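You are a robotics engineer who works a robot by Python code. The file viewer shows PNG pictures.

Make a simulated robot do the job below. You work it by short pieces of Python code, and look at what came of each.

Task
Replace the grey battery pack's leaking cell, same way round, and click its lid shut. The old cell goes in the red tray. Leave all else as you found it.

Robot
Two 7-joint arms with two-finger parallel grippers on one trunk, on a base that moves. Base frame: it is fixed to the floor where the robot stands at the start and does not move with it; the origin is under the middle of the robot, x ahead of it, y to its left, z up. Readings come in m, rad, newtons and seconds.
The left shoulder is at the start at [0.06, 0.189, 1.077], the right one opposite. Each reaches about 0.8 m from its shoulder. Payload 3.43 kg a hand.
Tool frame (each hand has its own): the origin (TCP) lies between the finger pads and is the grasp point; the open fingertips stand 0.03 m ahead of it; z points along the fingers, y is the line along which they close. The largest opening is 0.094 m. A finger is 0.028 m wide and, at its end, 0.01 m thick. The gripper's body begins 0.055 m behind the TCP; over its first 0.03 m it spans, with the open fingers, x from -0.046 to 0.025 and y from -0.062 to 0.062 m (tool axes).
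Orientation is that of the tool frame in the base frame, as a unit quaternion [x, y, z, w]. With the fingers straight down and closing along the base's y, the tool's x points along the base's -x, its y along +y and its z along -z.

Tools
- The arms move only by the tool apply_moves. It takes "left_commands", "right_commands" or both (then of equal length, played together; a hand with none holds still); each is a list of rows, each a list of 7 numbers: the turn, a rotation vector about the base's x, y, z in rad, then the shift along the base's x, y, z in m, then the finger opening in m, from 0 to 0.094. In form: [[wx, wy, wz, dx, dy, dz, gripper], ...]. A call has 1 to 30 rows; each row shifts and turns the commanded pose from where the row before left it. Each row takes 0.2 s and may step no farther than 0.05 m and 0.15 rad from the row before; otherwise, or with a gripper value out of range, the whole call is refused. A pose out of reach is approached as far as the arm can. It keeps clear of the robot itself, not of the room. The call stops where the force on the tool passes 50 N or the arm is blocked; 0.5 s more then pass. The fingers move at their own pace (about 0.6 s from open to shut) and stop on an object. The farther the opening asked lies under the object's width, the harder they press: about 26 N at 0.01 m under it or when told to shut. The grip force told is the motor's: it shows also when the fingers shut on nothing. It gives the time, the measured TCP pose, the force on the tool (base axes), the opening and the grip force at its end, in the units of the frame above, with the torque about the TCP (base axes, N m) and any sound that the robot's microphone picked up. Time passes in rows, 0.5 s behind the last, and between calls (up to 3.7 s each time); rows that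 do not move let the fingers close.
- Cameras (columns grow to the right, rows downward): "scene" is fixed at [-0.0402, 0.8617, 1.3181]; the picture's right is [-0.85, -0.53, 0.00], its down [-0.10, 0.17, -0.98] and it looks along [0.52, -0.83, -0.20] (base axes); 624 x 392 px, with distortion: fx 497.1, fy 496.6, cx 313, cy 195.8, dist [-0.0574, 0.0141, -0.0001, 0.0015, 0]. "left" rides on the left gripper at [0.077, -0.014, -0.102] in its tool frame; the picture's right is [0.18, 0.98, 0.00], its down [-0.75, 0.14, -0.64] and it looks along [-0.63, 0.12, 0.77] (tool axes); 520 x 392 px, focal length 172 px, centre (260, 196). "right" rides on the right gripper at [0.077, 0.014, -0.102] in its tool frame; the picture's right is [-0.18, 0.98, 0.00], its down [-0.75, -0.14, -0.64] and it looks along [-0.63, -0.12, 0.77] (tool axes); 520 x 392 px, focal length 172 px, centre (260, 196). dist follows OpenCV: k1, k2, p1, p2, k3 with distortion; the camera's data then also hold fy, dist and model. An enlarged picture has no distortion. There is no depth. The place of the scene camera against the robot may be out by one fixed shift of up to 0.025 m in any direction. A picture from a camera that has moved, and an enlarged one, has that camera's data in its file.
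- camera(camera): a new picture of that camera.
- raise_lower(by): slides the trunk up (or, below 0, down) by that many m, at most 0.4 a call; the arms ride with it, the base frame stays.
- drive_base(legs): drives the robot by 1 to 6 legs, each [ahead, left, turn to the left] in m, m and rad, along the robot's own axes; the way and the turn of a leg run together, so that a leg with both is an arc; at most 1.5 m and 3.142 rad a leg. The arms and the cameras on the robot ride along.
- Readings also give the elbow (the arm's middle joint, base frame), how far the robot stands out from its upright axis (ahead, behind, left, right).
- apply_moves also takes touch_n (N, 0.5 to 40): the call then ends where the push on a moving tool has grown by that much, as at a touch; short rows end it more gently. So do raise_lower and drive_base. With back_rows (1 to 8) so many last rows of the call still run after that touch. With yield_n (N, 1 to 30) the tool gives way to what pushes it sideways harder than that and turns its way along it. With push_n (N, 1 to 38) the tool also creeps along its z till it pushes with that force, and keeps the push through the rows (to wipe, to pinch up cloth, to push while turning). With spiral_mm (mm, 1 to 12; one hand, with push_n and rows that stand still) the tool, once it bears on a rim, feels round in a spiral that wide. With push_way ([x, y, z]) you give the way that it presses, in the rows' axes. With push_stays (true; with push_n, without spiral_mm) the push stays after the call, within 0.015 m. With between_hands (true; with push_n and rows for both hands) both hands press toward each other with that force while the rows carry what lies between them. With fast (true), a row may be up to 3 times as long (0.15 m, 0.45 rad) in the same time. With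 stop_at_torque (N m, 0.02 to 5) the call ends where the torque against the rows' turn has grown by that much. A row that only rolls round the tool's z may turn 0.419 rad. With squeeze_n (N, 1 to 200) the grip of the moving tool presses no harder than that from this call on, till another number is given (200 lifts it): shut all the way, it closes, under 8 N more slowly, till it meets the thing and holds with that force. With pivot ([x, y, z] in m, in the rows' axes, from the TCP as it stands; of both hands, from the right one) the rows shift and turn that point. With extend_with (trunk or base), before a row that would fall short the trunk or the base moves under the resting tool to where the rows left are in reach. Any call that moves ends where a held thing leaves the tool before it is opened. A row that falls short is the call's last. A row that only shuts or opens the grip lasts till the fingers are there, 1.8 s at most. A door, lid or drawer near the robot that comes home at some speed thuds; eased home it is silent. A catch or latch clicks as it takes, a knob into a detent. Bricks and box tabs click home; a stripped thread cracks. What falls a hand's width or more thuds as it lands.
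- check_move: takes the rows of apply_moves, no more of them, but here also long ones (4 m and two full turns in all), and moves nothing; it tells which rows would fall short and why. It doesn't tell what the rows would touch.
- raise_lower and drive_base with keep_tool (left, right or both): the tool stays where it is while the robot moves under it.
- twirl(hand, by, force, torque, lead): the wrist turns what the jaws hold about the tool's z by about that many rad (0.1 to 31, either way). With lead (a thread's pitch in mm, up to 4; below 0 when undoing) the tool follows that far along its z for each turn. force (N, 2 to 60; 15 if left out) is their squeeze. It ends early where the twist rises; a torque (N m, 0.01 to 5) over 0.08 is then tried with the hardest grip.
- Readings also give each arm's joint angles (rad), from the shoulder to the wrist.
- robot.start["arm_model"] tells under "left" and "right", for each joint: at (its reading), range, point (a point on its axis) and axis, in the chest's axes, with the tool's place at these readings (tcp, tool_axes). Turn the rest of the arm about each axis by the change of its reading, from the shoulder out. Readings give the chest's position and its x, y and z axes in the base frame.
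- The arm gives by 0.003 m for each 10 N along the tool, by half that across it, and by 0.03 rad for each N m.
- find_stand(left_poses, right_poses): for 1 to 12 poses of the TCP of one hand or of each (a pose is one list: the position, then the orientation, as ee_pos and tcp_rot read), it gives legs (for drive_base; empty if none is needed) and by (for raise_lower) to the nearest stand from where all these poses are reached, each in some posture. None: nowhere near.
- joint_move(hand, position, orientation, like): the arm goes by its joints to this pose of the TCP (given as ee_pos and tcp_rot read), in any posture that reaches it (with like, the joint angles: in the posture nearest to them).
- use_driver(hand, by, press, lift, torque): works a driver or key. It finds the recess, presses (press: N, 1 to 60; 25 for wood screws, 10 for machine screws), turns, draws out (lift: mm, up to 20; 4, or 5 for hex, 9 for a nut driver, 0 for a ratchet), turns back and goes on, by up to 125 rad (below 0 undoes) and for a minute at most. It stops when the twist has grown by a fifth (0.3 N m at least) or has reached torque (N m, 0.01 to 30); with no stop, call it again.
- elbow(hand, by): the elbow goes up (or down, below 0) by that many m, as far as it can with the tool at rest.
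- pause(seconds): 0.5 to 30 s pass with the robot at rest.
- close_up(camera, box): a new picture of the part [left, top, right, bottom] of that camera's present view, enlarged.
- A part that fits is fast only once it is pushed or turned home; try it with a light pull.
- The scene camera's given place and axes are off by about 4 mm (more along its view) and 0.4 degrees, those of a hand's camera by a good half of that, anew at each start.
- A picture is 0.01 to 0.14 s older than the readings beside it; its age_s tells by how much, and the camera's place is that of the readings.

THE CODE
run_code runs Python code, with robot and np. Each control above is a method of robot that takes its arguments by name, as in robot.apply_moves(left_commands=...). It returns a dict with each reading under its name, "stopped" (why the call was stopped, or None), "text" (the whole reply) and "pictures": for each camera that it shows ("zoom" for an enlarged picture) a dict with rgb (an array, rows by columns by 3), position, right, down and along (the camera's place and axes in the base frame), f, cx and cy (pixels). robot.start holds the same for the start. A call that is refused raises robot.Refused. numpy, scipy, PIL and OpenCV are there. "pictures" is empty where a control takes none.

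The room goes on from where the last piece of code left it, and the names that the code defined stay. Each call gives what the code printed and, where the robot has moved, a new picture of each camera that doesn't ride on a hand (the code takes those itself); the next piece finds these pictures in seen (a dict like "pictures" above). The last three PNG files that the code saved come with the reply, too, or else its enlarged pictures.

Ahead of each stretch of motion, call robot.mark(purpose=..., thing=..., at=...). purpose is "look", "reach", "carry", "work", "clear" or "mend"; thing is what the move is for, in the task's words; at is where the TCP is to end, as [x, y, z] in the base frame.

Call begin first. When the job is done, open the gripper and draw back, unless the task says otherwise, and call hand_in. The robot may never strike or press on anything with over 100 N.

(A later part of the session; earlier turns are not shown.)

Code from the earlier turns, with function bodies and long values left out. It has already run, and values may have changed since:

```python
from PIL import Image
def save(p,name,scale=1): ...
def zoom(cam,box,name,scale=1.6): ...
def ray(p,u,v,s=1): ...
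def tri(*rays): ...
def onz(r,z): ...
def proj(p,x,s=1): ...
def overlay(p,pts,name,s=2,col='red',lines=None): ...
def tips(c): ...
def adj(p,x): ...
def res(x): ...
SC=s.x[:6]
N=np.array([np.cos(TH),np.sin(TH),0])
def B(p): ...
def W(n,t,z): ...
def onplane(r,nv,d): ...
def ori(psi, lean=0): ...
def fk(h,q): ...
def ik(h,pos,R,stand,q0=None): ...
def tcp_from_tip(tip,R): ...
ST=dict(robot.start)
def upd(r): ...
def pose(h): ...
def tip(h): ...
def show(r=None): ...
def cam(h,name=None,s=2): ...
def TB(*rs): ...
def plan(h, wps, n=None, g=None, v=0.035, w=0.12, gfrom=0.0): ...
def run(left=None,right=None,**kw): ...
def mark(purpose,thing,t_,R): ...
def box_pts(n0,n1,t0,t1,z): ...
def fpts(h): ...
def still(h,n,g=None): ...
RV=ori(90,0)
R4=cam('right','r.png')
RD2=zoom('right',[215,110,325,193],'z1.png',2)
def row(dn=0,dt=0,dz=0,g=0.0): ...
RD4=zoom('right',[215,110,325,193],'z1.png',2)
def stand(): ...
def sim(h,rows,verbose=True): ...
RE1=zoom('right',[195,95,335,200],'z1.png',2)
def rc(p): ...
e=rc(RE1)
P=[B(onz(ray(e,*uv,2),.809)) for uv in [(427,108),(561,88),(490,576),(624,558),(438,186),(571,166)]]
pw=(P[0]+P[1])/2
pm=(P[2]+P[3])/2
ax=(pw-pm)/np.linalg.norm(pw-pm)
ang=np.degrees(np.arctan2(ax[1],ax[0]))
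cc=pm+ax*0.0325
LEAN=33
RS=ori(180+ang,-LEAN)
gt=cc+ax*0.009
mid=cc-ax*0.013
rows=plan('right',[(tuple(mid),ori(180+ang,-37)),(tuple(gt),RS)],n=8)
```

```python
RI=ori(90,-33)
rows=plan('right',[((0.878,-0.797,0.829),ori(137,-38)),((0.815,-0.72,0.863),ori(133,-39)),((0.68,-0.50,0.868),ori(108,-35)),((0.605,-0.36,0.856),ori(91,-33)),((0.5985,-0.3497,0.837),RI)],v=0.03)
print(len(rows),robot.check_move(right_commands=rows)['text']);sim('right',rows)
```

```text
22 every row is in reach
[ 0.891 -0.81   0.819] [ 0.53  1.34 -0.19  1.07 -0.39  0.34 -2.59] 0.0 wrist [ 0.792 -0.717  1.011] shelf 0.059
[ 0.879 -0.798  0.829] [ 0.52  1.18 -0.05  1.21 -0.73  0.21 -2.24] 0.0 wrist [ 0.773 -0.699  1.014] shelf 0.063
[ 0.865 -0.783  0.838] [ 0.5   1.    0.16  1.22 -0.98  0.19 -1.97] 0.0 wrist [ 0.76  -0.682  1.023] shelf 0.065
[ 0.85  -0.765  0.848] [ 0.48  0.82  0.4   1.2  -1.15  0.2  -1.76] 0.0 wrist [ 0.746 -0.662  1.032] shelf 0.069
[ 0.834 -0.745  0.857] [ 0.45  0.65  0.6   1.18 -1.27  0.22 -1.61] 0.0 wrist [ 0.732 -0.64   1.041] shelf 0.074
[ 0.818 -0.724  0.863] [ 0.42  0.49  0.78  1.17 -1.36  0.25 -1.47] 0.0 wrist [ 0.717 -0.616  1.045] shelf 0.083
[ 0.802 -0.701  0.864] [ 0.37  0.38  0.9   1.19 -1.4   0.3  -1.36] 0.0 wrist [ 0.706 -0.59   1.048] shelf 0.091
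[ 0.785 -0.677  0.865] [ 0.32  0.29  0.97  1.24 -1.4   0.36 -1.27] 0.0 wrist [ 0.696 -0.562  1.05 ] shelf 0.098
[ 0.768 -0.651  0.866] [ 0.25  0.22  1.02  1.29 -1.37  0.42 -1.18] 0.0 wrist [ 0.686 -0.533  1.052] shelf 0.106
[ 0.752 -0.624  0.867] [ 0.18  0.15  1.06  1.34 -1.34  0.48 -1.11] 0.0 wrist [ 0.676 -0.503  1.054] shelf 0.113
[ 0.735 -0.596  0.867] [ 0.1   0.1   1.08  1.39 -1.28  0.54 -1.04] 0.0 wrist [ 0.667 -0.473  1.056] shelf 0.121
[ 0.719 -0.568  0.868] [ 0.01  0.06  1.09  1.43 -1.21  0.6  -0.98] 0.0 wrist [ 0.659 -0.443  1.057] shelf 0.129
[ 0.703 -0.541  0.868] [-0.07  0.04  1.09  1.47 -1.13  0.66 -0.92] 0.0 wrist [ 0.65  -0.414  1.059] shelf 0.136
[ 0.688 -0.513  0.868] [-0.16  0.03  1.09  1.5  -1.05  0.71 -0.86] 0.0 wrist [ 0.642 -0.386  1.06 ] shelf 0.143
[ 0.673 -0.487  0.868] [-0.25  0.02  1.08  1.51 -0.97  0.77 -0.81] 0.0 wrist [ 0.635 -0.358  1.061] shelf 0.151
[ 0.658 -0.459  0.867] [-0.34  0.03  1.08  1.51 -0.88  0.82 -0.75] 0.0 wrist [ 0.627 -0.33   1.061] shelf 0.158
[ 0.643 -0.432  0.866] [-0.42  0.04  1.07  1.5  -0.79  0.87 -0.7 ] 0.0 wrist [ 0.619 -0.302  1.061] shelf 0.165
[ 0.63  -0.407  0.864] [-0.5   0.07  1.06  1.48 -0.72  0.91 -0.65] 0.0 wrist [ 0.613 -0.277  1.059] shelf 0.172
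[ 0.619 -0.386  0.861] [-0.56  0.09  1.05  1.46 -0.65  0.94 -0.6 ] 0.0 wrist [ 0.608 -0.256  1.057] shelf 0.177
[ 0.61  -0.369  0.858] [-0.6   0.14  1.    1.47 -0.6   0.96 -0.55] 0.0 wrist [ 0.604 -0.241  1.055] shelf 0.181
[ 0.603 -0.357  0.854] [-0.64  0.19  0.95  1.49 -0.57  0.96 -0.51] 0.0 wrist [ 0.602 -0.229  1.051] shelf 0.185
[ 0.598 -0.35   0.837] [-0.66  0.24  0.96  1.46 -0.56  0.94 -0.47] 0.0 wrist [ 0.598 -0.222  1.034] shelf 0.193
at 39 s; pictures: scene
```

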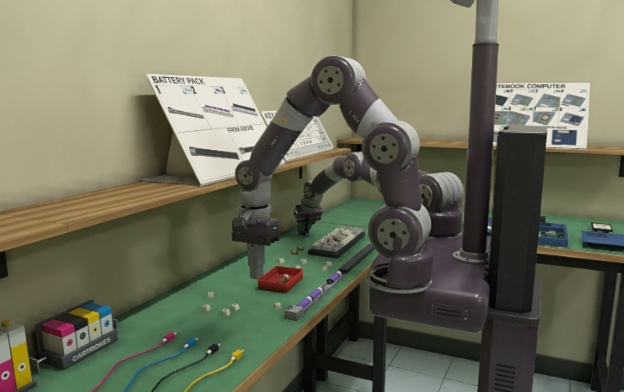

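```python
mark('carry',"new cell",(0.5985,-0.3497,0.8175),RI)
r=run(right=rows)
R7=cam('right','r.png');RF1=zoom('right',[195,125,335,230],'z1.png',2);SF1=zoom('scene',[300,262,350,300],'z2.png',2)
print(ST['chest position'])
```

```text
stopped: None {'time': 44.3, "right joints allow a turn about the tool's z of": [3.491, -2.618]}
left tip [ 0.6396 -0.0475  0.9291] z [-0.004  0.002 -1.   ] y [ 1.    -0.    -0.004] F [-0.  -0.2 -0.2] M [0.01 0.01 0.01] w 0.0001 g 20.1 q [0.031, 0.143, 0.367, 1.983, -0.005, 0.651, -1.599]
right tip [ 0.597  -0.3481  0.8364] z [ 0.005 -0.543 -0.84 ] y [-1.    -0.006 -0.002] F [0.2 0.3 0. ] M [ 0.02 -0.02 -0.04] w 0.0171 g 26.0 q [-0.663, 0.469, 0.552, 1.77, -0.627, 0.829, -0.372]
[0.2884, -0.2111, 1.081]
at 44 s; pictures: scene, r.png, z1.png, z2.png
```

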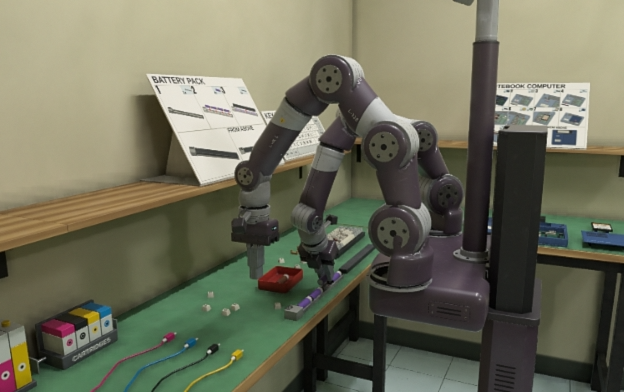

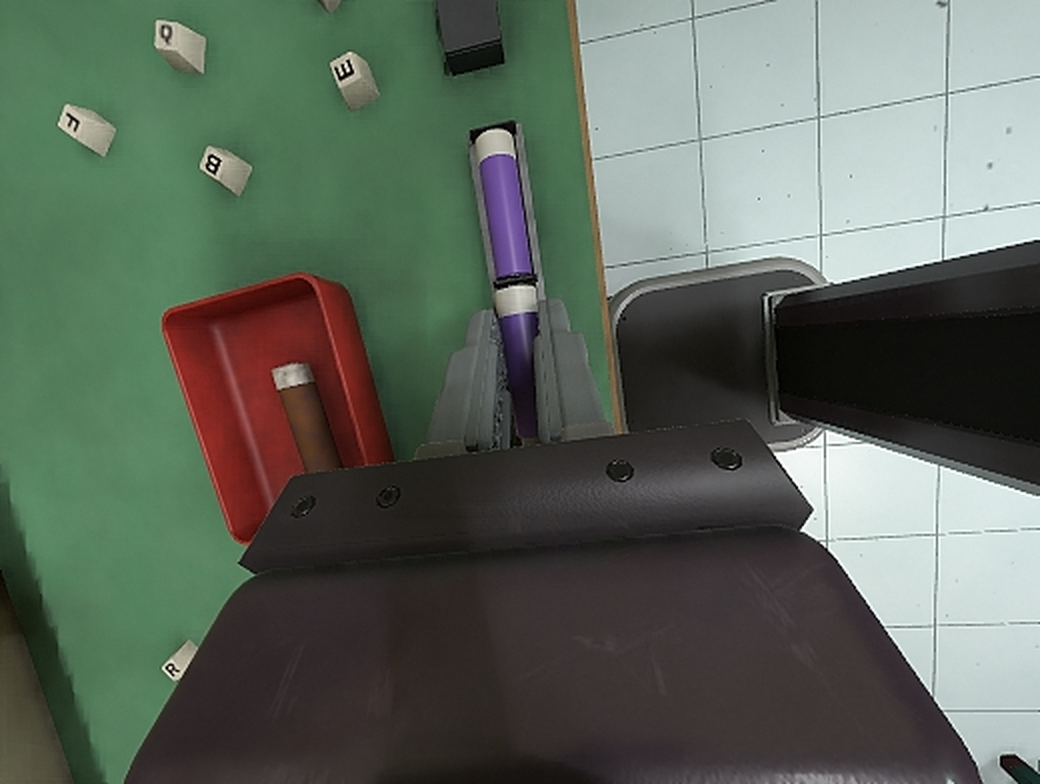

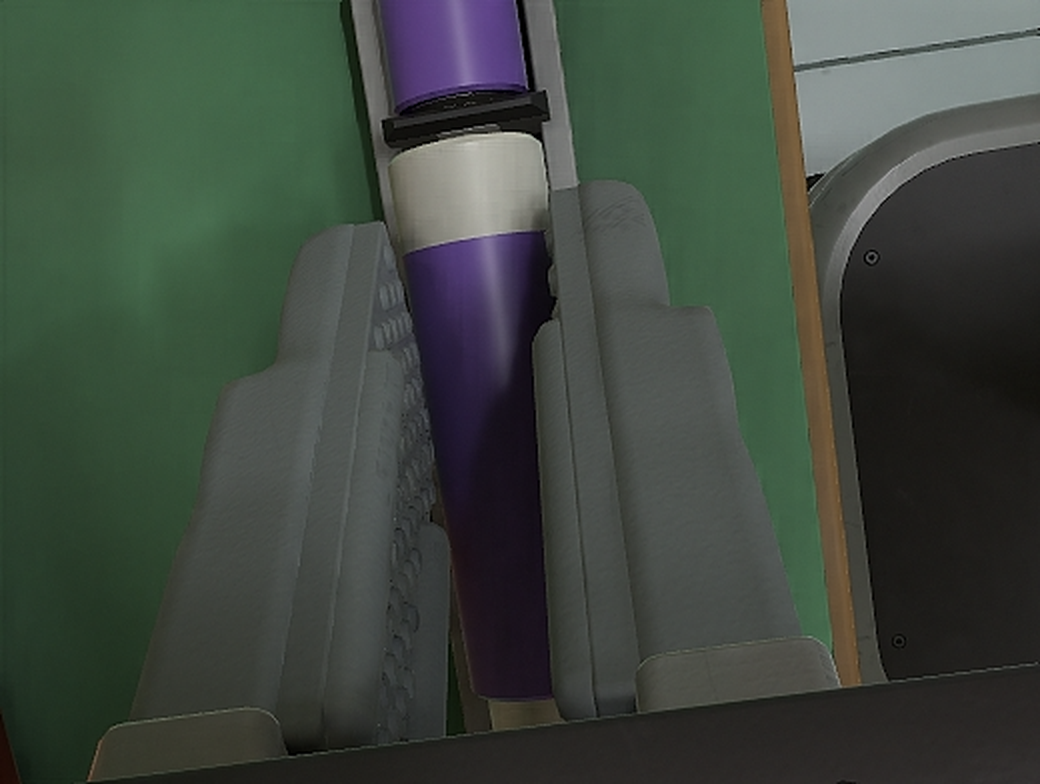

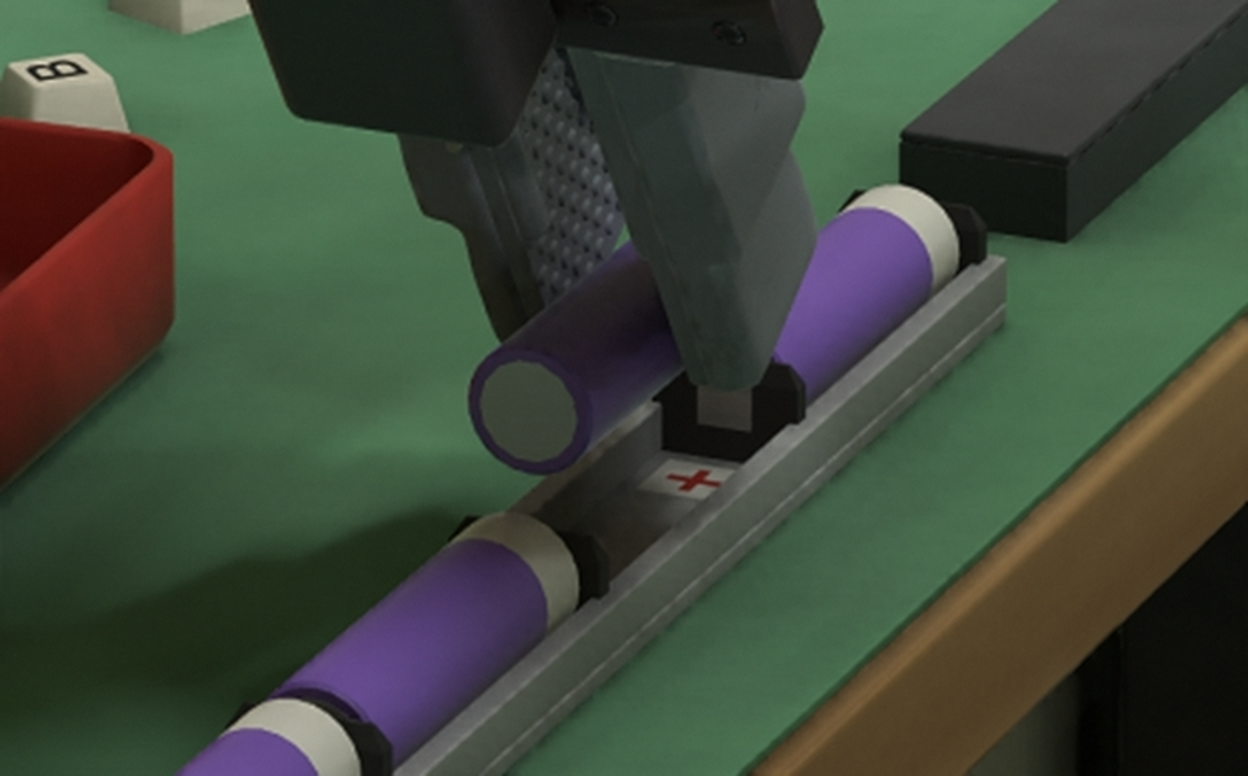

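```python
RF2=zoom('right',[228,125,288,170],'z1.png',2);RF3=zoom('right',[190,52,320,150],'z2.png',2)
print(B(RF2['position']),RF2['f'])
im=np.asarray(RF2['rgb']).astype(float);Image.fromarray((255*(im/255)**0.6).astype(np.uint8)).resize((1040,784),Image.LANCZOS).save('z1.png')
```

```text
[ 0.5824 -0.3402  0.9891] 1492.3
at 44 s; pictures: z2.png, z1.png
```

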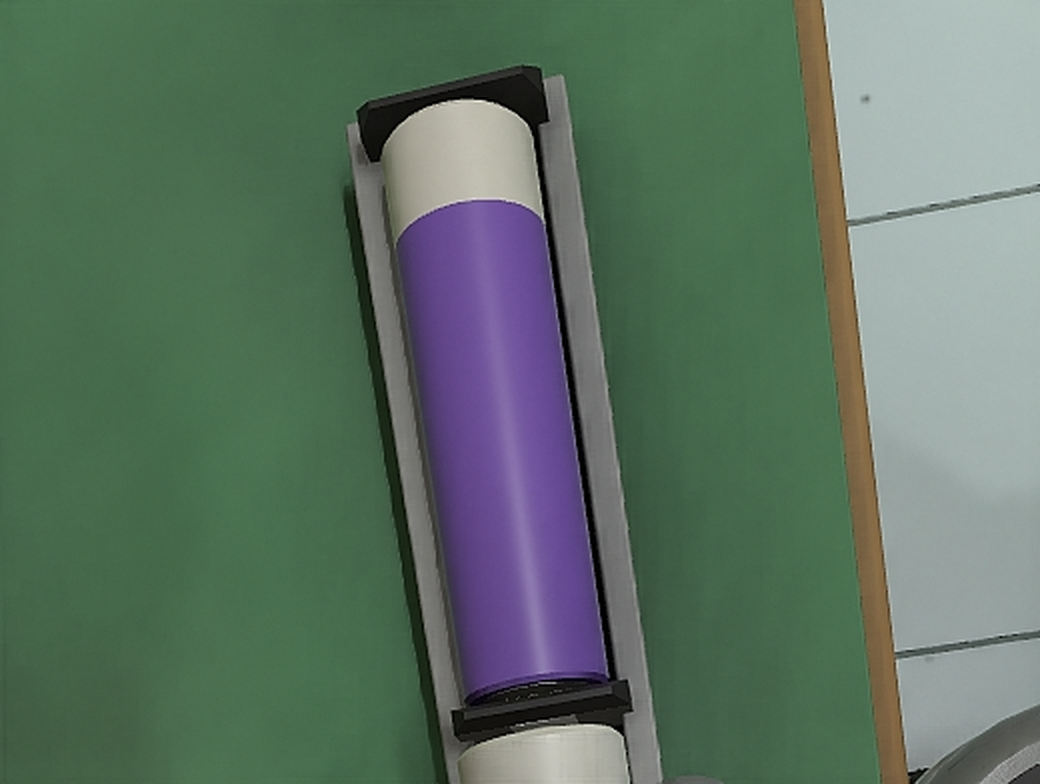

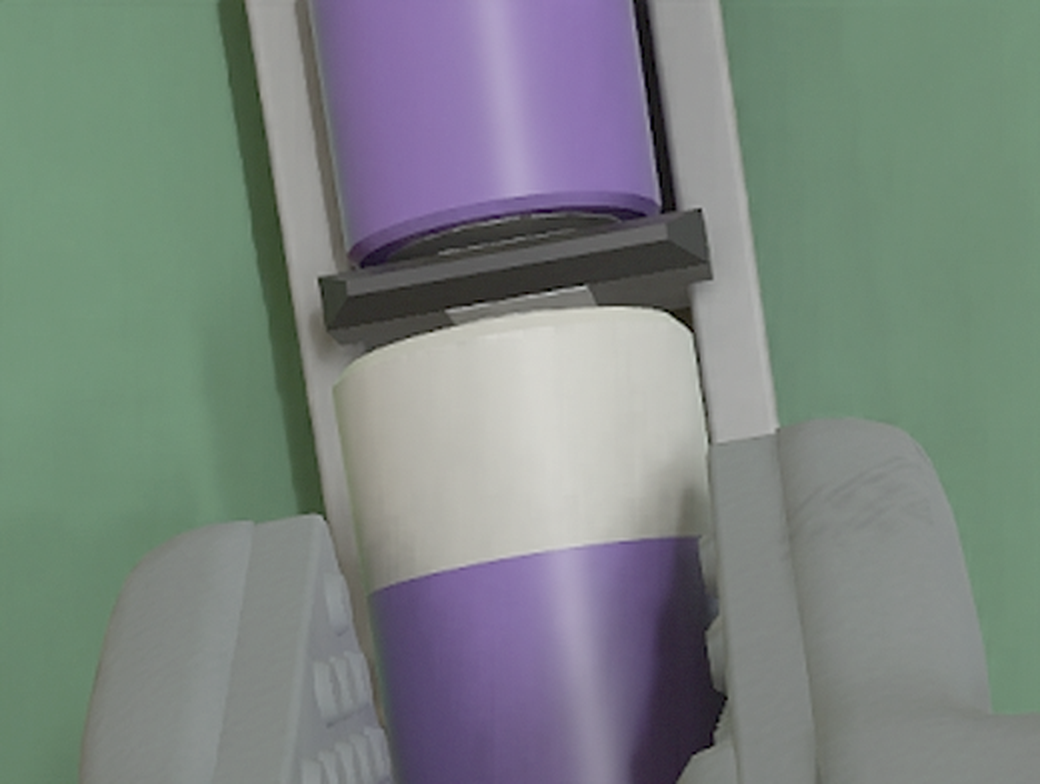

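```python
def Q(p,uv,z):return B(onz(ray(rc(p),*uv,2),z))
zc=0.8352
print('held white end',Q(RF2,(333,386),zc),Q(RF2,(691,330),zc),'border',Q(RF2,(369,595),zc),'top',Q(RF2,(520,555),zc+.0092))
print('held minus end',Q(RF1,(473,693),zc))
print('div ridge',Q(RF2,(346,281),.8205),Q(RF2,(666,224),.8205))
print('div face at wall top',Q(RF2,(341,345),.8095),Q(RF2,(711,279),.8095))
print('div shoulder',Q(RF2,(328,331),.817),Q(RF2,(709,262),.817),Q(RF2,(319,277),.817),Q(RF2,(701,208),.817))
print('walls',Q(RF2,(245,5),.8095),Q(RF2,(720,5),.8095),Q(RF2,(322,500),.8095),Q(RF2,(775,420),.8095),Q(RF3,(346,126),.8095),Q(RF3,(564,74),.8095))
print('cell4 border',Q(RF3,(396,243),.8115),Q(RF3,(544,222),.8115),'minus',Q(RF2,(348,255),.8115),Q(RF2,(660,207),.8115))
print('old cell border',Q(RD4,(287,375),.8115),Q(RD4,(496,332),.8115),'div at wall top',Q(RD4,(217,166),.8095),Q(RD4,(491,114),.8095))
print('lid near',Q(R7,(440,55),.8125),Q(R7,(502,39),.8125))
```

```text
held white end [ 0.607  -0.368   0.8352] [ 0.5886 -0.3677  0.8352] border [ 0.6068 -0.3575  0.8352] top [ 0.5979 -0.3571  0.8444]
held minus end [ 0.6067 -0.3036  0.8352]
div ridge [ 0.6077 -0.3761  0.8205] [ 0.5898 -0.3761  0.8205]
div face at wall top [ 0.6103 -0.3749  0.8095] [ 0.5881 -0.3749  0.8095]
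div shoulder [ 0.6097 -0.3744  0.817 ] [ 0.5879 -0.3744  0.817 ] [ 0.6097 -0.3774  0.817 ] [ 0.5879 -0.3773  0.817 ]
walls [ 0.6127 -0.3949  0.8095] [ 0.5854 -0.3899  0.8095] [ 0.6128 -0.3663  0.8095] [ 0.5856 -0.3664  0.8095] [ 0.6125 -0.4493  0.8095] [ 0.5854 -0.4493  0.8095]
cell4 border [ 0.6084 -0.434   0.8115] [ 0.5902 -0.4326  0.8115] minus [ 0.6087 -0.3795  0.8115] [ 0.5904 -0.379   0.8115]
old cell border [ 0.6081 -0.3603  0.8115] [ 0.5899 -0.3608  0.8115] div at wall top [ 0.6097 -0.3776  0.8095] [ 0.5876 -0.3776  0.8095]
lid near [ 0.6185 -0.4843  0.8125] [ 0.5886 -0.484   0.8125]
at 44 s; pictures: none, as the robot has not moved
```

```python
print('end div ridge',Q(RF3,(368,102),.8205),Q(RF3,(527,66),.8205))
print('RD2 div far faces at wall top',Q(RD2,(246,54),.8095),Q(RD2,(474,9),.8095),Q(RD2,(394,652),.8095),Q(RD2,(573,624),.8095))
print('RD2 old border',Q(RD2,(304,230),.8115),Q(RD2,(485,192),.8115),'minus',Q(RD2,(408,660),.8115),Q(RD2,(557,637),.8115),'white',Q(RD2,(279,112),.8115),Q(RD2,(467,76),.8115))
print('R4 borders',[Q(R4,uv,.8115) for uv in [(446,67),(498,55),(496,271),(532,262),(524,387),(553,382)]])
sf=adj(SF1,SC)
for uv in [(987,258),(805,418),(608,591),(392,775)]:print('scene div',B(onplane(ray(sf,*uv,2),N,0.586)))
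L3=cam('left','l.png')
```

```text
end div ridge [ 0.6077 -0.4446  0.8205] [ 0.5892 -0.4443  0.8205]
RD2 div far faces at wall top [ 0.6096 -0.377   0.8095] [ 0.5877 -0.3768  0.8095] [ 0.6095 -0.3085  0.8095] [ 0.5878 -0.3084  0.8095]
RD2 old border [ 0.6079 -0.3606  0.8115] [ 0.5895 -0.3608  0.8115] minus [ 0.6078 -0.3084  0.8115] [ 0.5898 -0.3083  0.8115] white [ 0.6075 -0.3719  0.8115] [ 0.5893 -0.3717  0.8115]
R4 borders [array([ 0.6077, -0.4308,  0.8115]), array([ 0.5895, -0.4303,  0.8115]), array([ 0.6073, -0.3593,  0.8115]), array([ 0.5899, -0.3603,  0.8115]), array([ 0.6071, -0.2883,  0.8115]), array([ 0.5895, -0.2888,  0.8115])]
scene div [ 0.586  -0.446   0.8082]
scene div [ 0.586  -0.3771  0.8081]
scene div [ 0.586  -0.3088  0.808 ]
scene div [ 0.586  -0.2404  0.8087]
at 44 s; pictures: l.png
```

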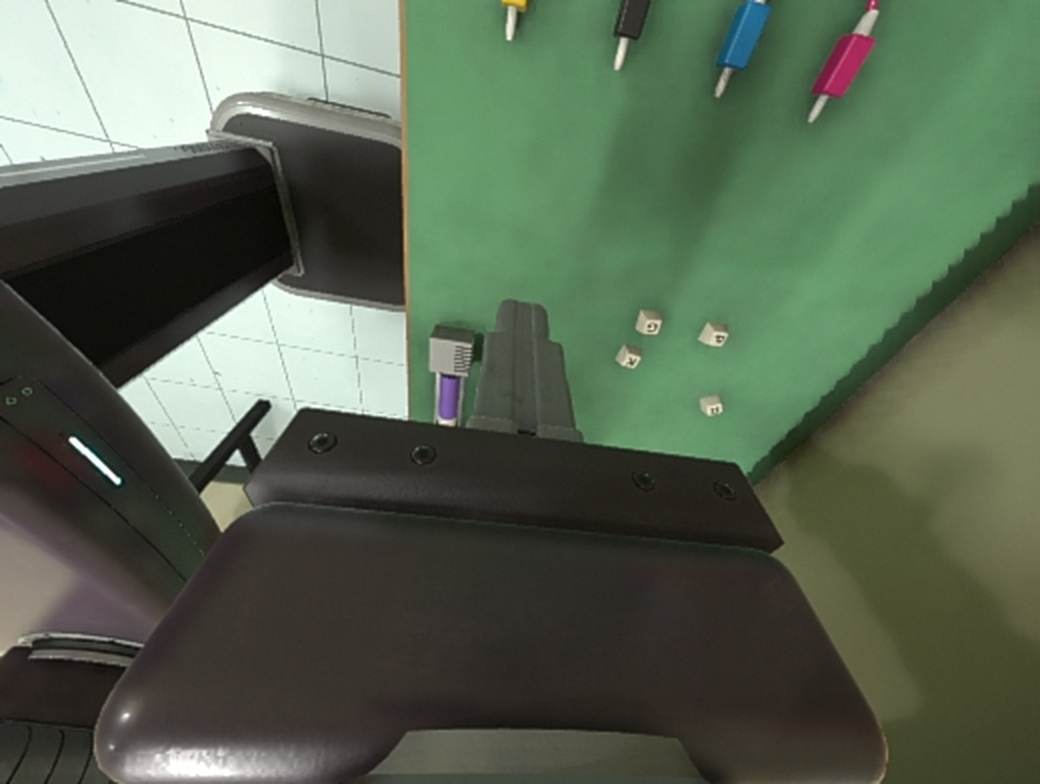

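```python
r=run(right=[row(0.0008,-0.003,-0.002),row(0.0004,-0.0014,-0.003)],touch_n=4)
RF2=zoom('right',[228,125,288,170],'z1.png',2)
def bright(p,name,g=0.6,s=2):
    im=np.asarray(p['rgb']).astype(float);Image.fromarray((255*(im/255)**g).astype(np.uint8)).resize((int(im.shape[1]*s),int(im.shape[0]*s)),Image.LANCZOS).save(name)
bright(RF2,'z1.png');SF1=zoom('scene',[300,262,350,300],'z2.png',2)
```

```text
stopped: None {'time': 45.1, "right joints allow a turn about the tool's z of": [3.491, -2.618]}
left tip [ 0.6396 -0.0475  0.929 ] z [-0.004  0.002 -1.   ] y [ 1.    -0.    -0.004] F [-0.9 -0.9 -0.3] M [0.   0.01 0.02] w 0.0001 g 19.8 q [0.031, 0.143, 0.367, 1.983, -0.005, 0.651, -1.599]
right tip [ 0.5984 -0.3547  0.8319] z [ 0.005 -0.543 -0.84 ] y [-1.    -0.006 -0.002] F [0.  0.1 0.3] M [-0.04  0.03  0.01] w 0.0171 g 25.6 q [-0.646, 0.475, 0.56, 1.768, -0.644, 0.815, -0.368]
at 45 s; pictures: scene, z1.png, z2.png
```

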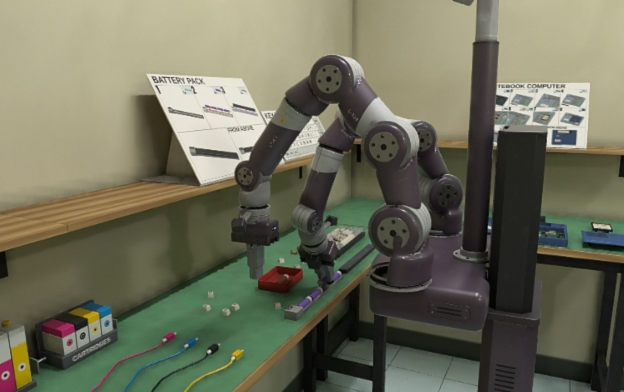

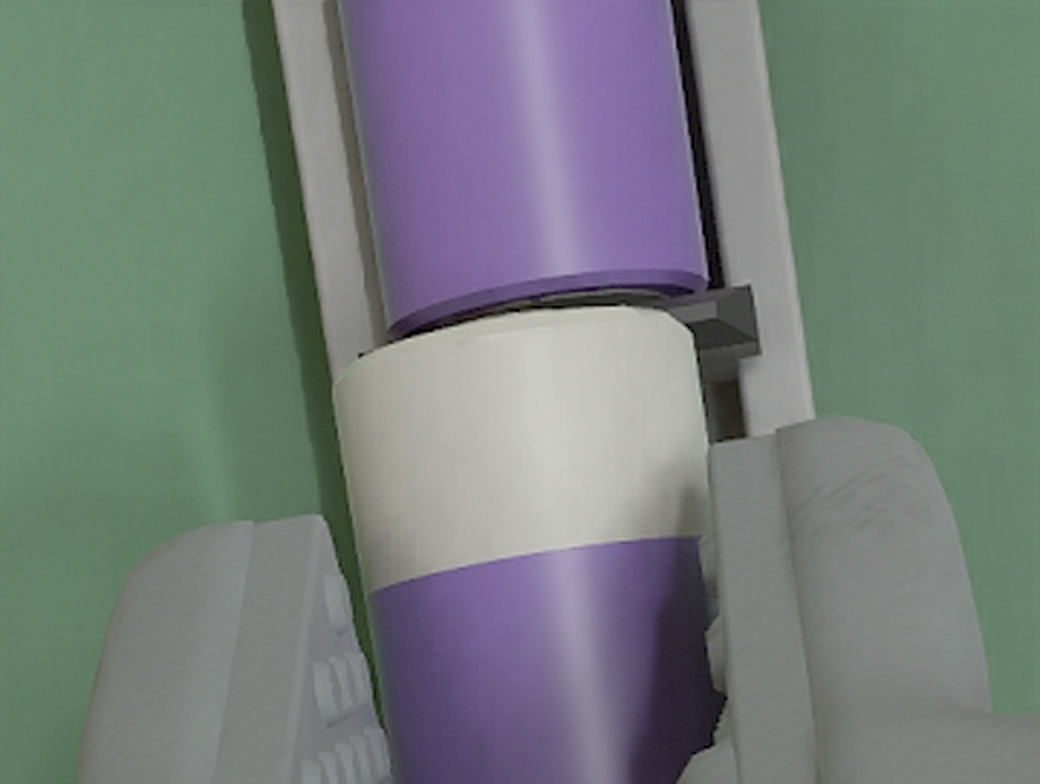

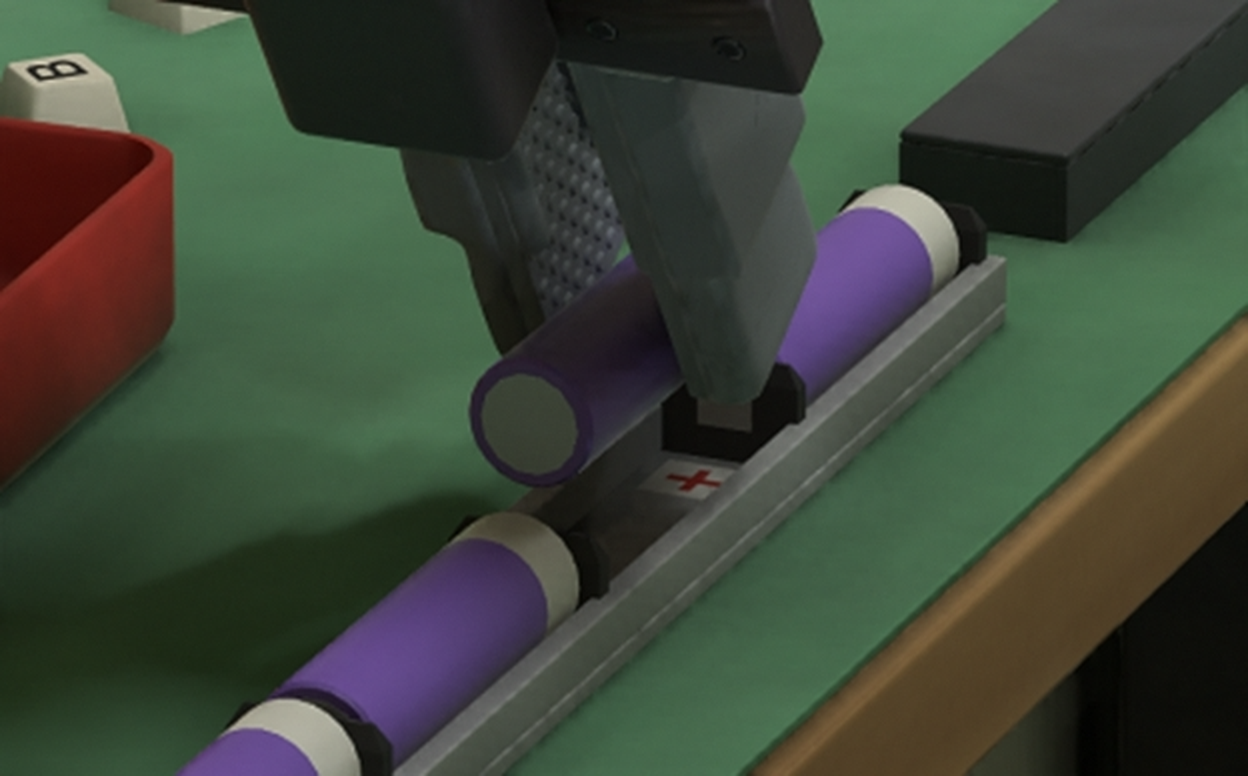

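```python
zc=0.8307
print('held white end',Q(RF2,(333,386),zc),Q(RF2,(691,330),zc),'border',Q(RF2,(369,595),zc))
print('div ridge',Q(RF2,(716,302),.8205),'face',Q(RF2,(761,353),.8095),'shoulder',Q(RF2,(751,284),.817))
print('walls',Q(RF2,(273,5),.8095),Q(RF2,(757,5),.8095),Q(RF2,(331,370),.8095),Q(RF2,(814,410),.8095))
```

```text
held white end [ 0.6086 -0.3735  0.8307] [ 0.5902 -0.3732  0.8307] border [ 0.6085 -0.3629  0.8307]
div ridge [ 0.5891 -0.3762  0.8205] face [ 0.5873 -0.375   0.8095] shoulder [ 0.5872 -0.3775  0.817 ]
walls [ 0.612  -0.3988  0.8095] [ 0.5848 -0.3939  0.8095] [ 0.612  -0.3783  0.8095] [ 0.5848 -0.3714  0.8095]
at 45 s; pictures: none, as the robot has not moved
```

```python
r=run(right=[row(-0.0007,0.0008,-0.001)]+[row(dz=-0.002)]*8,touch_n=5)
RF2=zoom('right',[228,125,288,170],'z1.png',2);bright(RF2,'z1.png');SF1=zoom('scene',[300,262,350,300],'z2.png',2)
```

```text
stopped: stopped in row 9 (right hand): the force on the tool changed by as much as was asked; the commanded pose now lies on the row's line, as far along as the tool got {'time': 47.6, "right joints allow a turn about the tool's z of": [3.491, -2.618], 'stopped in row 9 (right hand)': "the force on the tool changed by as much as was asked; the commanded pose now lies on the row's line, as far along as the tool got"}
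left tip [ 0.6396 -0.0475  0.9291] z [-0.004  0.002 -1.   ] y [ 1.    -0.    -0.004] F [0.6 0.8 0.8] M [ 0.01 -0.03  0.02] w 0.0001 g 20.6 q [0.031, 0.143, 0.367, 1.983, -0.005, 0.651, -1.599]
right tip [ 0.5992 -0.3521  0.8179] z [ 0.006 -0.544 -0.839] y [-1.    -0.006 -0.003] F [-0.9 -0.6 -0.8] M [ 0.01 -0.03  0.  ] w 0.0171 g 26.0 q [-0.649, 0.511, 0.574, 1.745, -0.66, 0.792, -0.342]
at 48 s; pictures: scene, z1.png, z2.png
```

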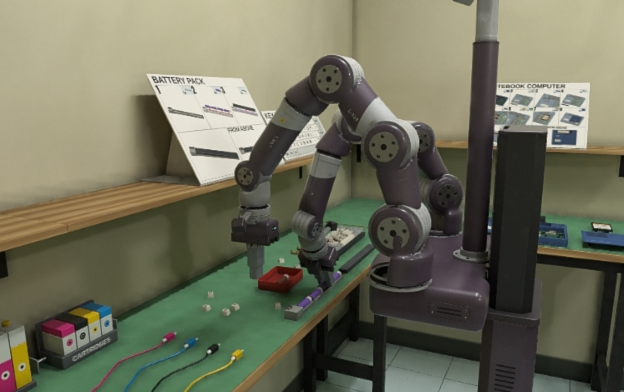

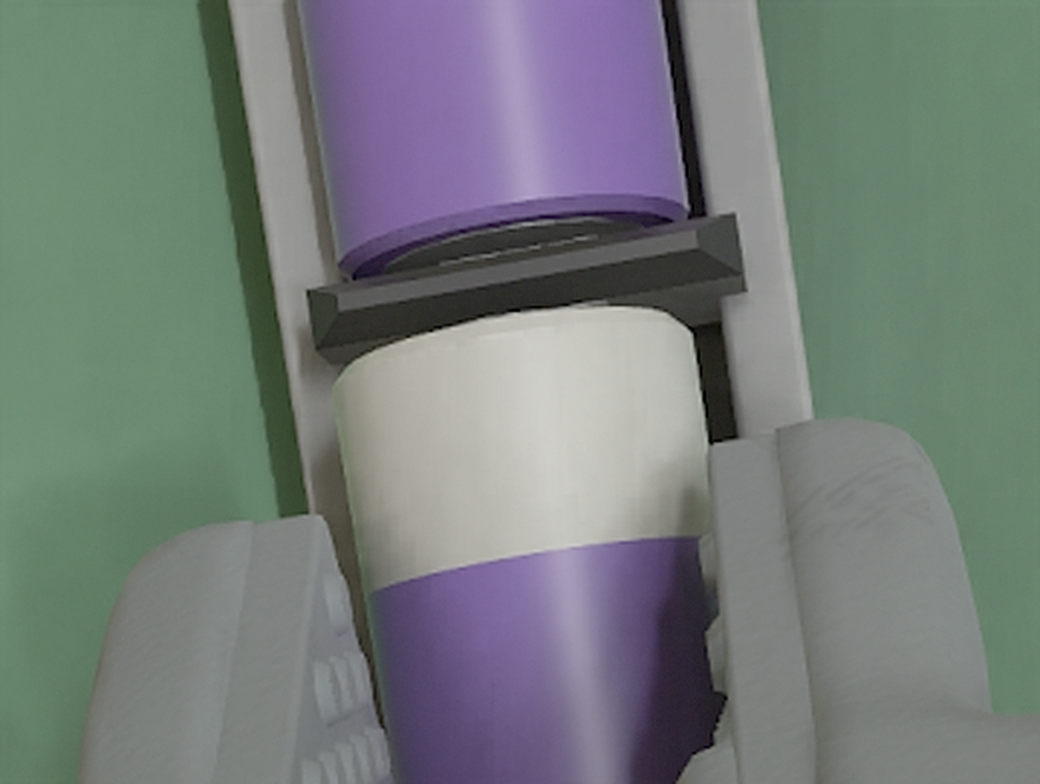

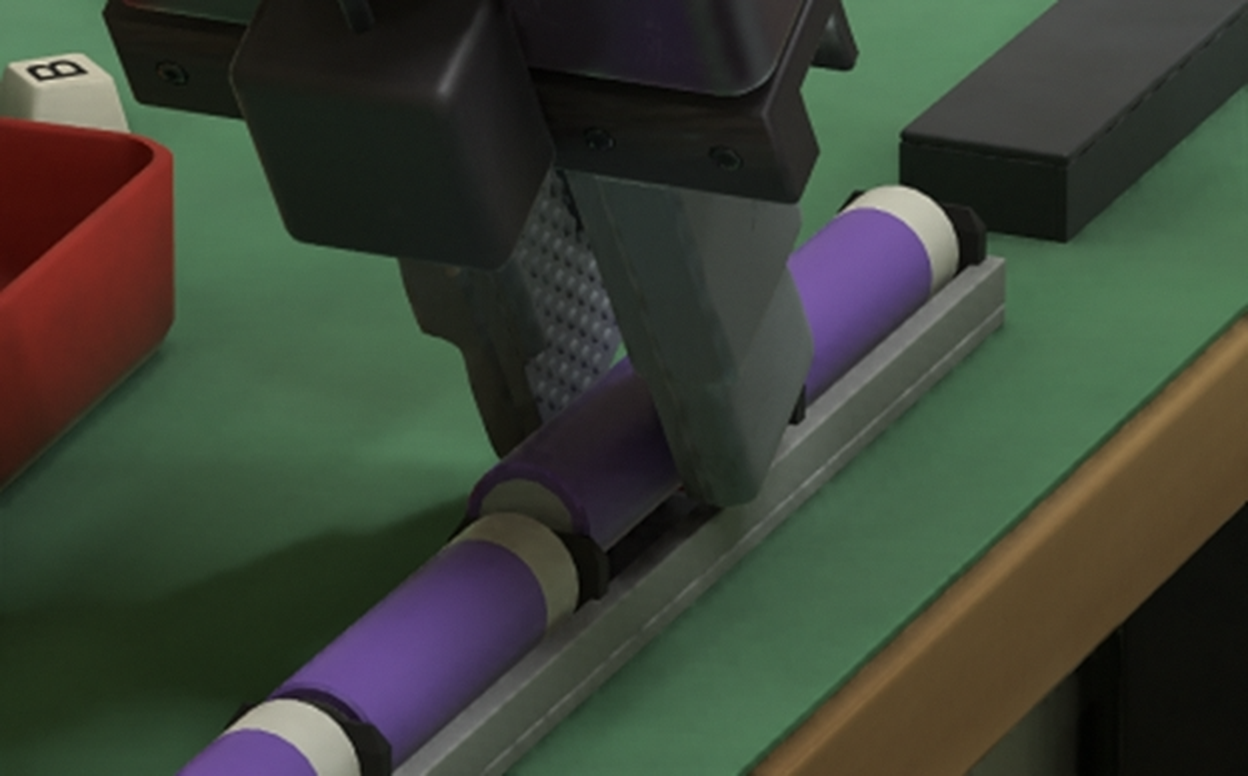

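```python
mark('clear',"new cell",(0.5992,-0.3521,0.8179),RI)
r=run(right=[row(g=0.022),row(g=0.04)])
RF4=zoom('right',[180,100,350,228],'z1.png',2);bright(RF4,'z1.png');SF1=zoom('scene',[300,262,350,300],'z2.png',2)
```

```text
stopped: None {'time': 48.6, "right joints allow a turn about the tool's z of": [3.491, -2.618]}
left tip [ 0.6396 -0.0475  0.9291] z [-0.004  0.002 -1.   ] y [ 1.    -0.    -0.004] F [ 0.6 -0.2  0.1] M [0.01 0.03 0.  ] w 0.0001 g 20.6 q [0.031, 0.143, 0.367, 1.983, -0.005, 0.651, -1.599]
right tip [ 0.5993 -0.3524  0.8175] z [ 0.001 -0.546 -0.838] y [-1.     0.002 -0.003] F [-0.   0.4  0.4] M [ 0.    0.01 -0.01] w 0.0399 g 0.0 q [-0.648, 0.518, 0.572, 1.74, -0.651, 0.798, -0.344]
at 49 s; pictures: scene, z1.png, z2.png
```

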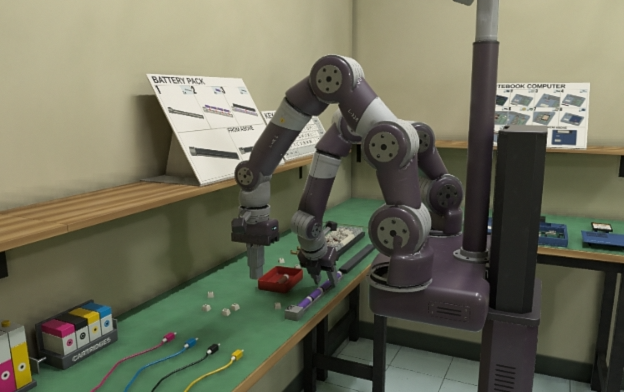

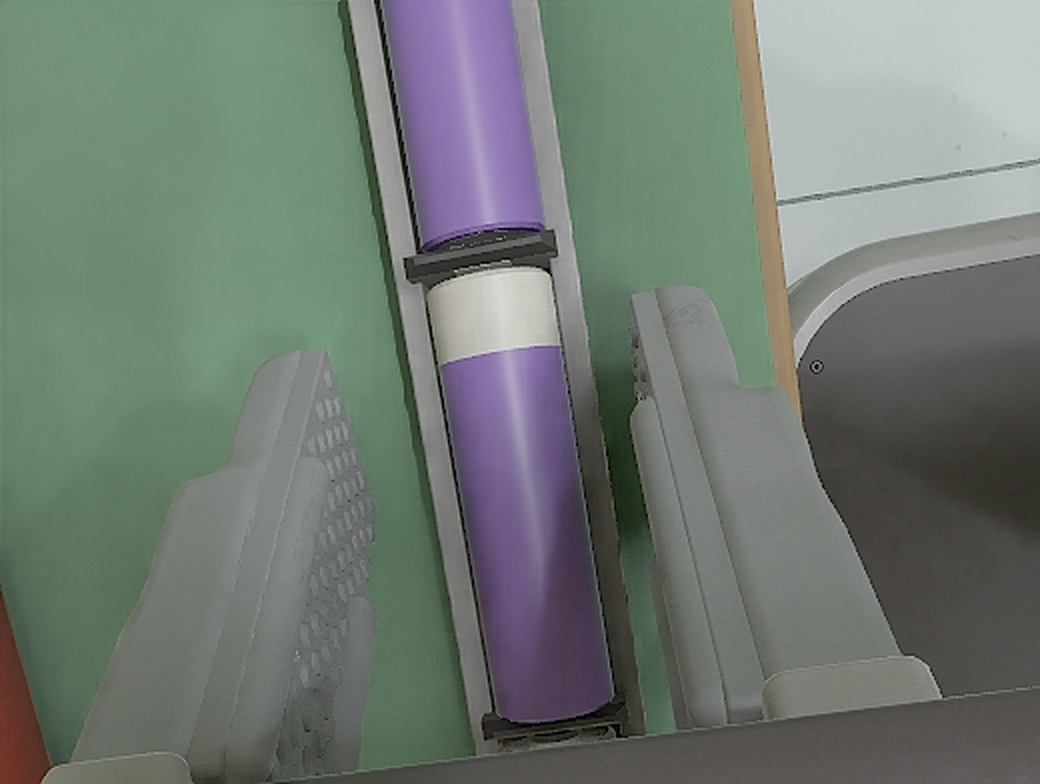

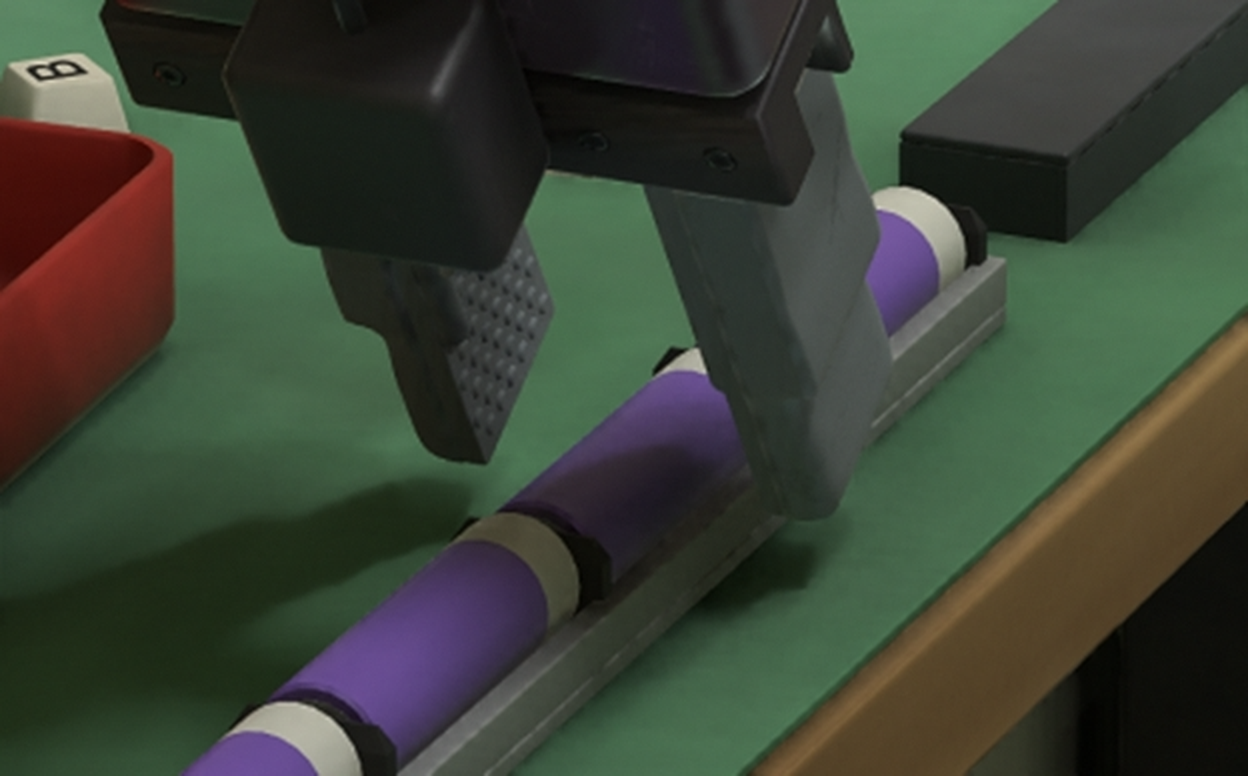

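```python
rows=plan('right',[((0.5995,-0.356,0.848),ori(90,-30)),((0.602,-0.585,0.852),ori(90,-3)),((0.6025,-0.625,0.828),RV)])
print(len(rows),robot.check_move(right_commands=rows)['text'])
mark('reach',"grey battery pack's lid",(0.6025,-0.625,0.803),RV)
r=run(right=rows)
R8=cam('right','r.png');RG1=zoom('right',[130,0,390,196],'z1.png',2);bright(RG1,'z1.png');SG1=zoom('scene',[275,255,365,325],'z2.png',2)
```

```text
10 every row is in reach
stopped: None {'time': 51.4, "right joints allow a turn about the tool's z of": [5.061, -0.698]}
left tip [ 0.6398 -0.0493  0.9319] z [-0.003  0.003 -1.   ] y [ 1.    -0.    -0.003] F [-1.1 -0.4 -0.3] M [ 0.    0.   -0.01] w 0.0001 g 20.9 q [0.031, 0.143, 0.367, 1.983, -0.005, 0.651, -1.599]
right tip [ 0.6019 -0.6251  0.8262] z [ 0.003  0.003 -1.   ] y [-1.    -0.005 -0.003] F [-0.4 -1.1 -0.2] M [-0.   -0.01  0.02] w 0.0399 g 0.0 q [0.586, 0.532, 0.255, 2.016, 0.009, 0.337, -2.169]
at 51 s; pictures: scene, r.png, z1.png, z2.png
```

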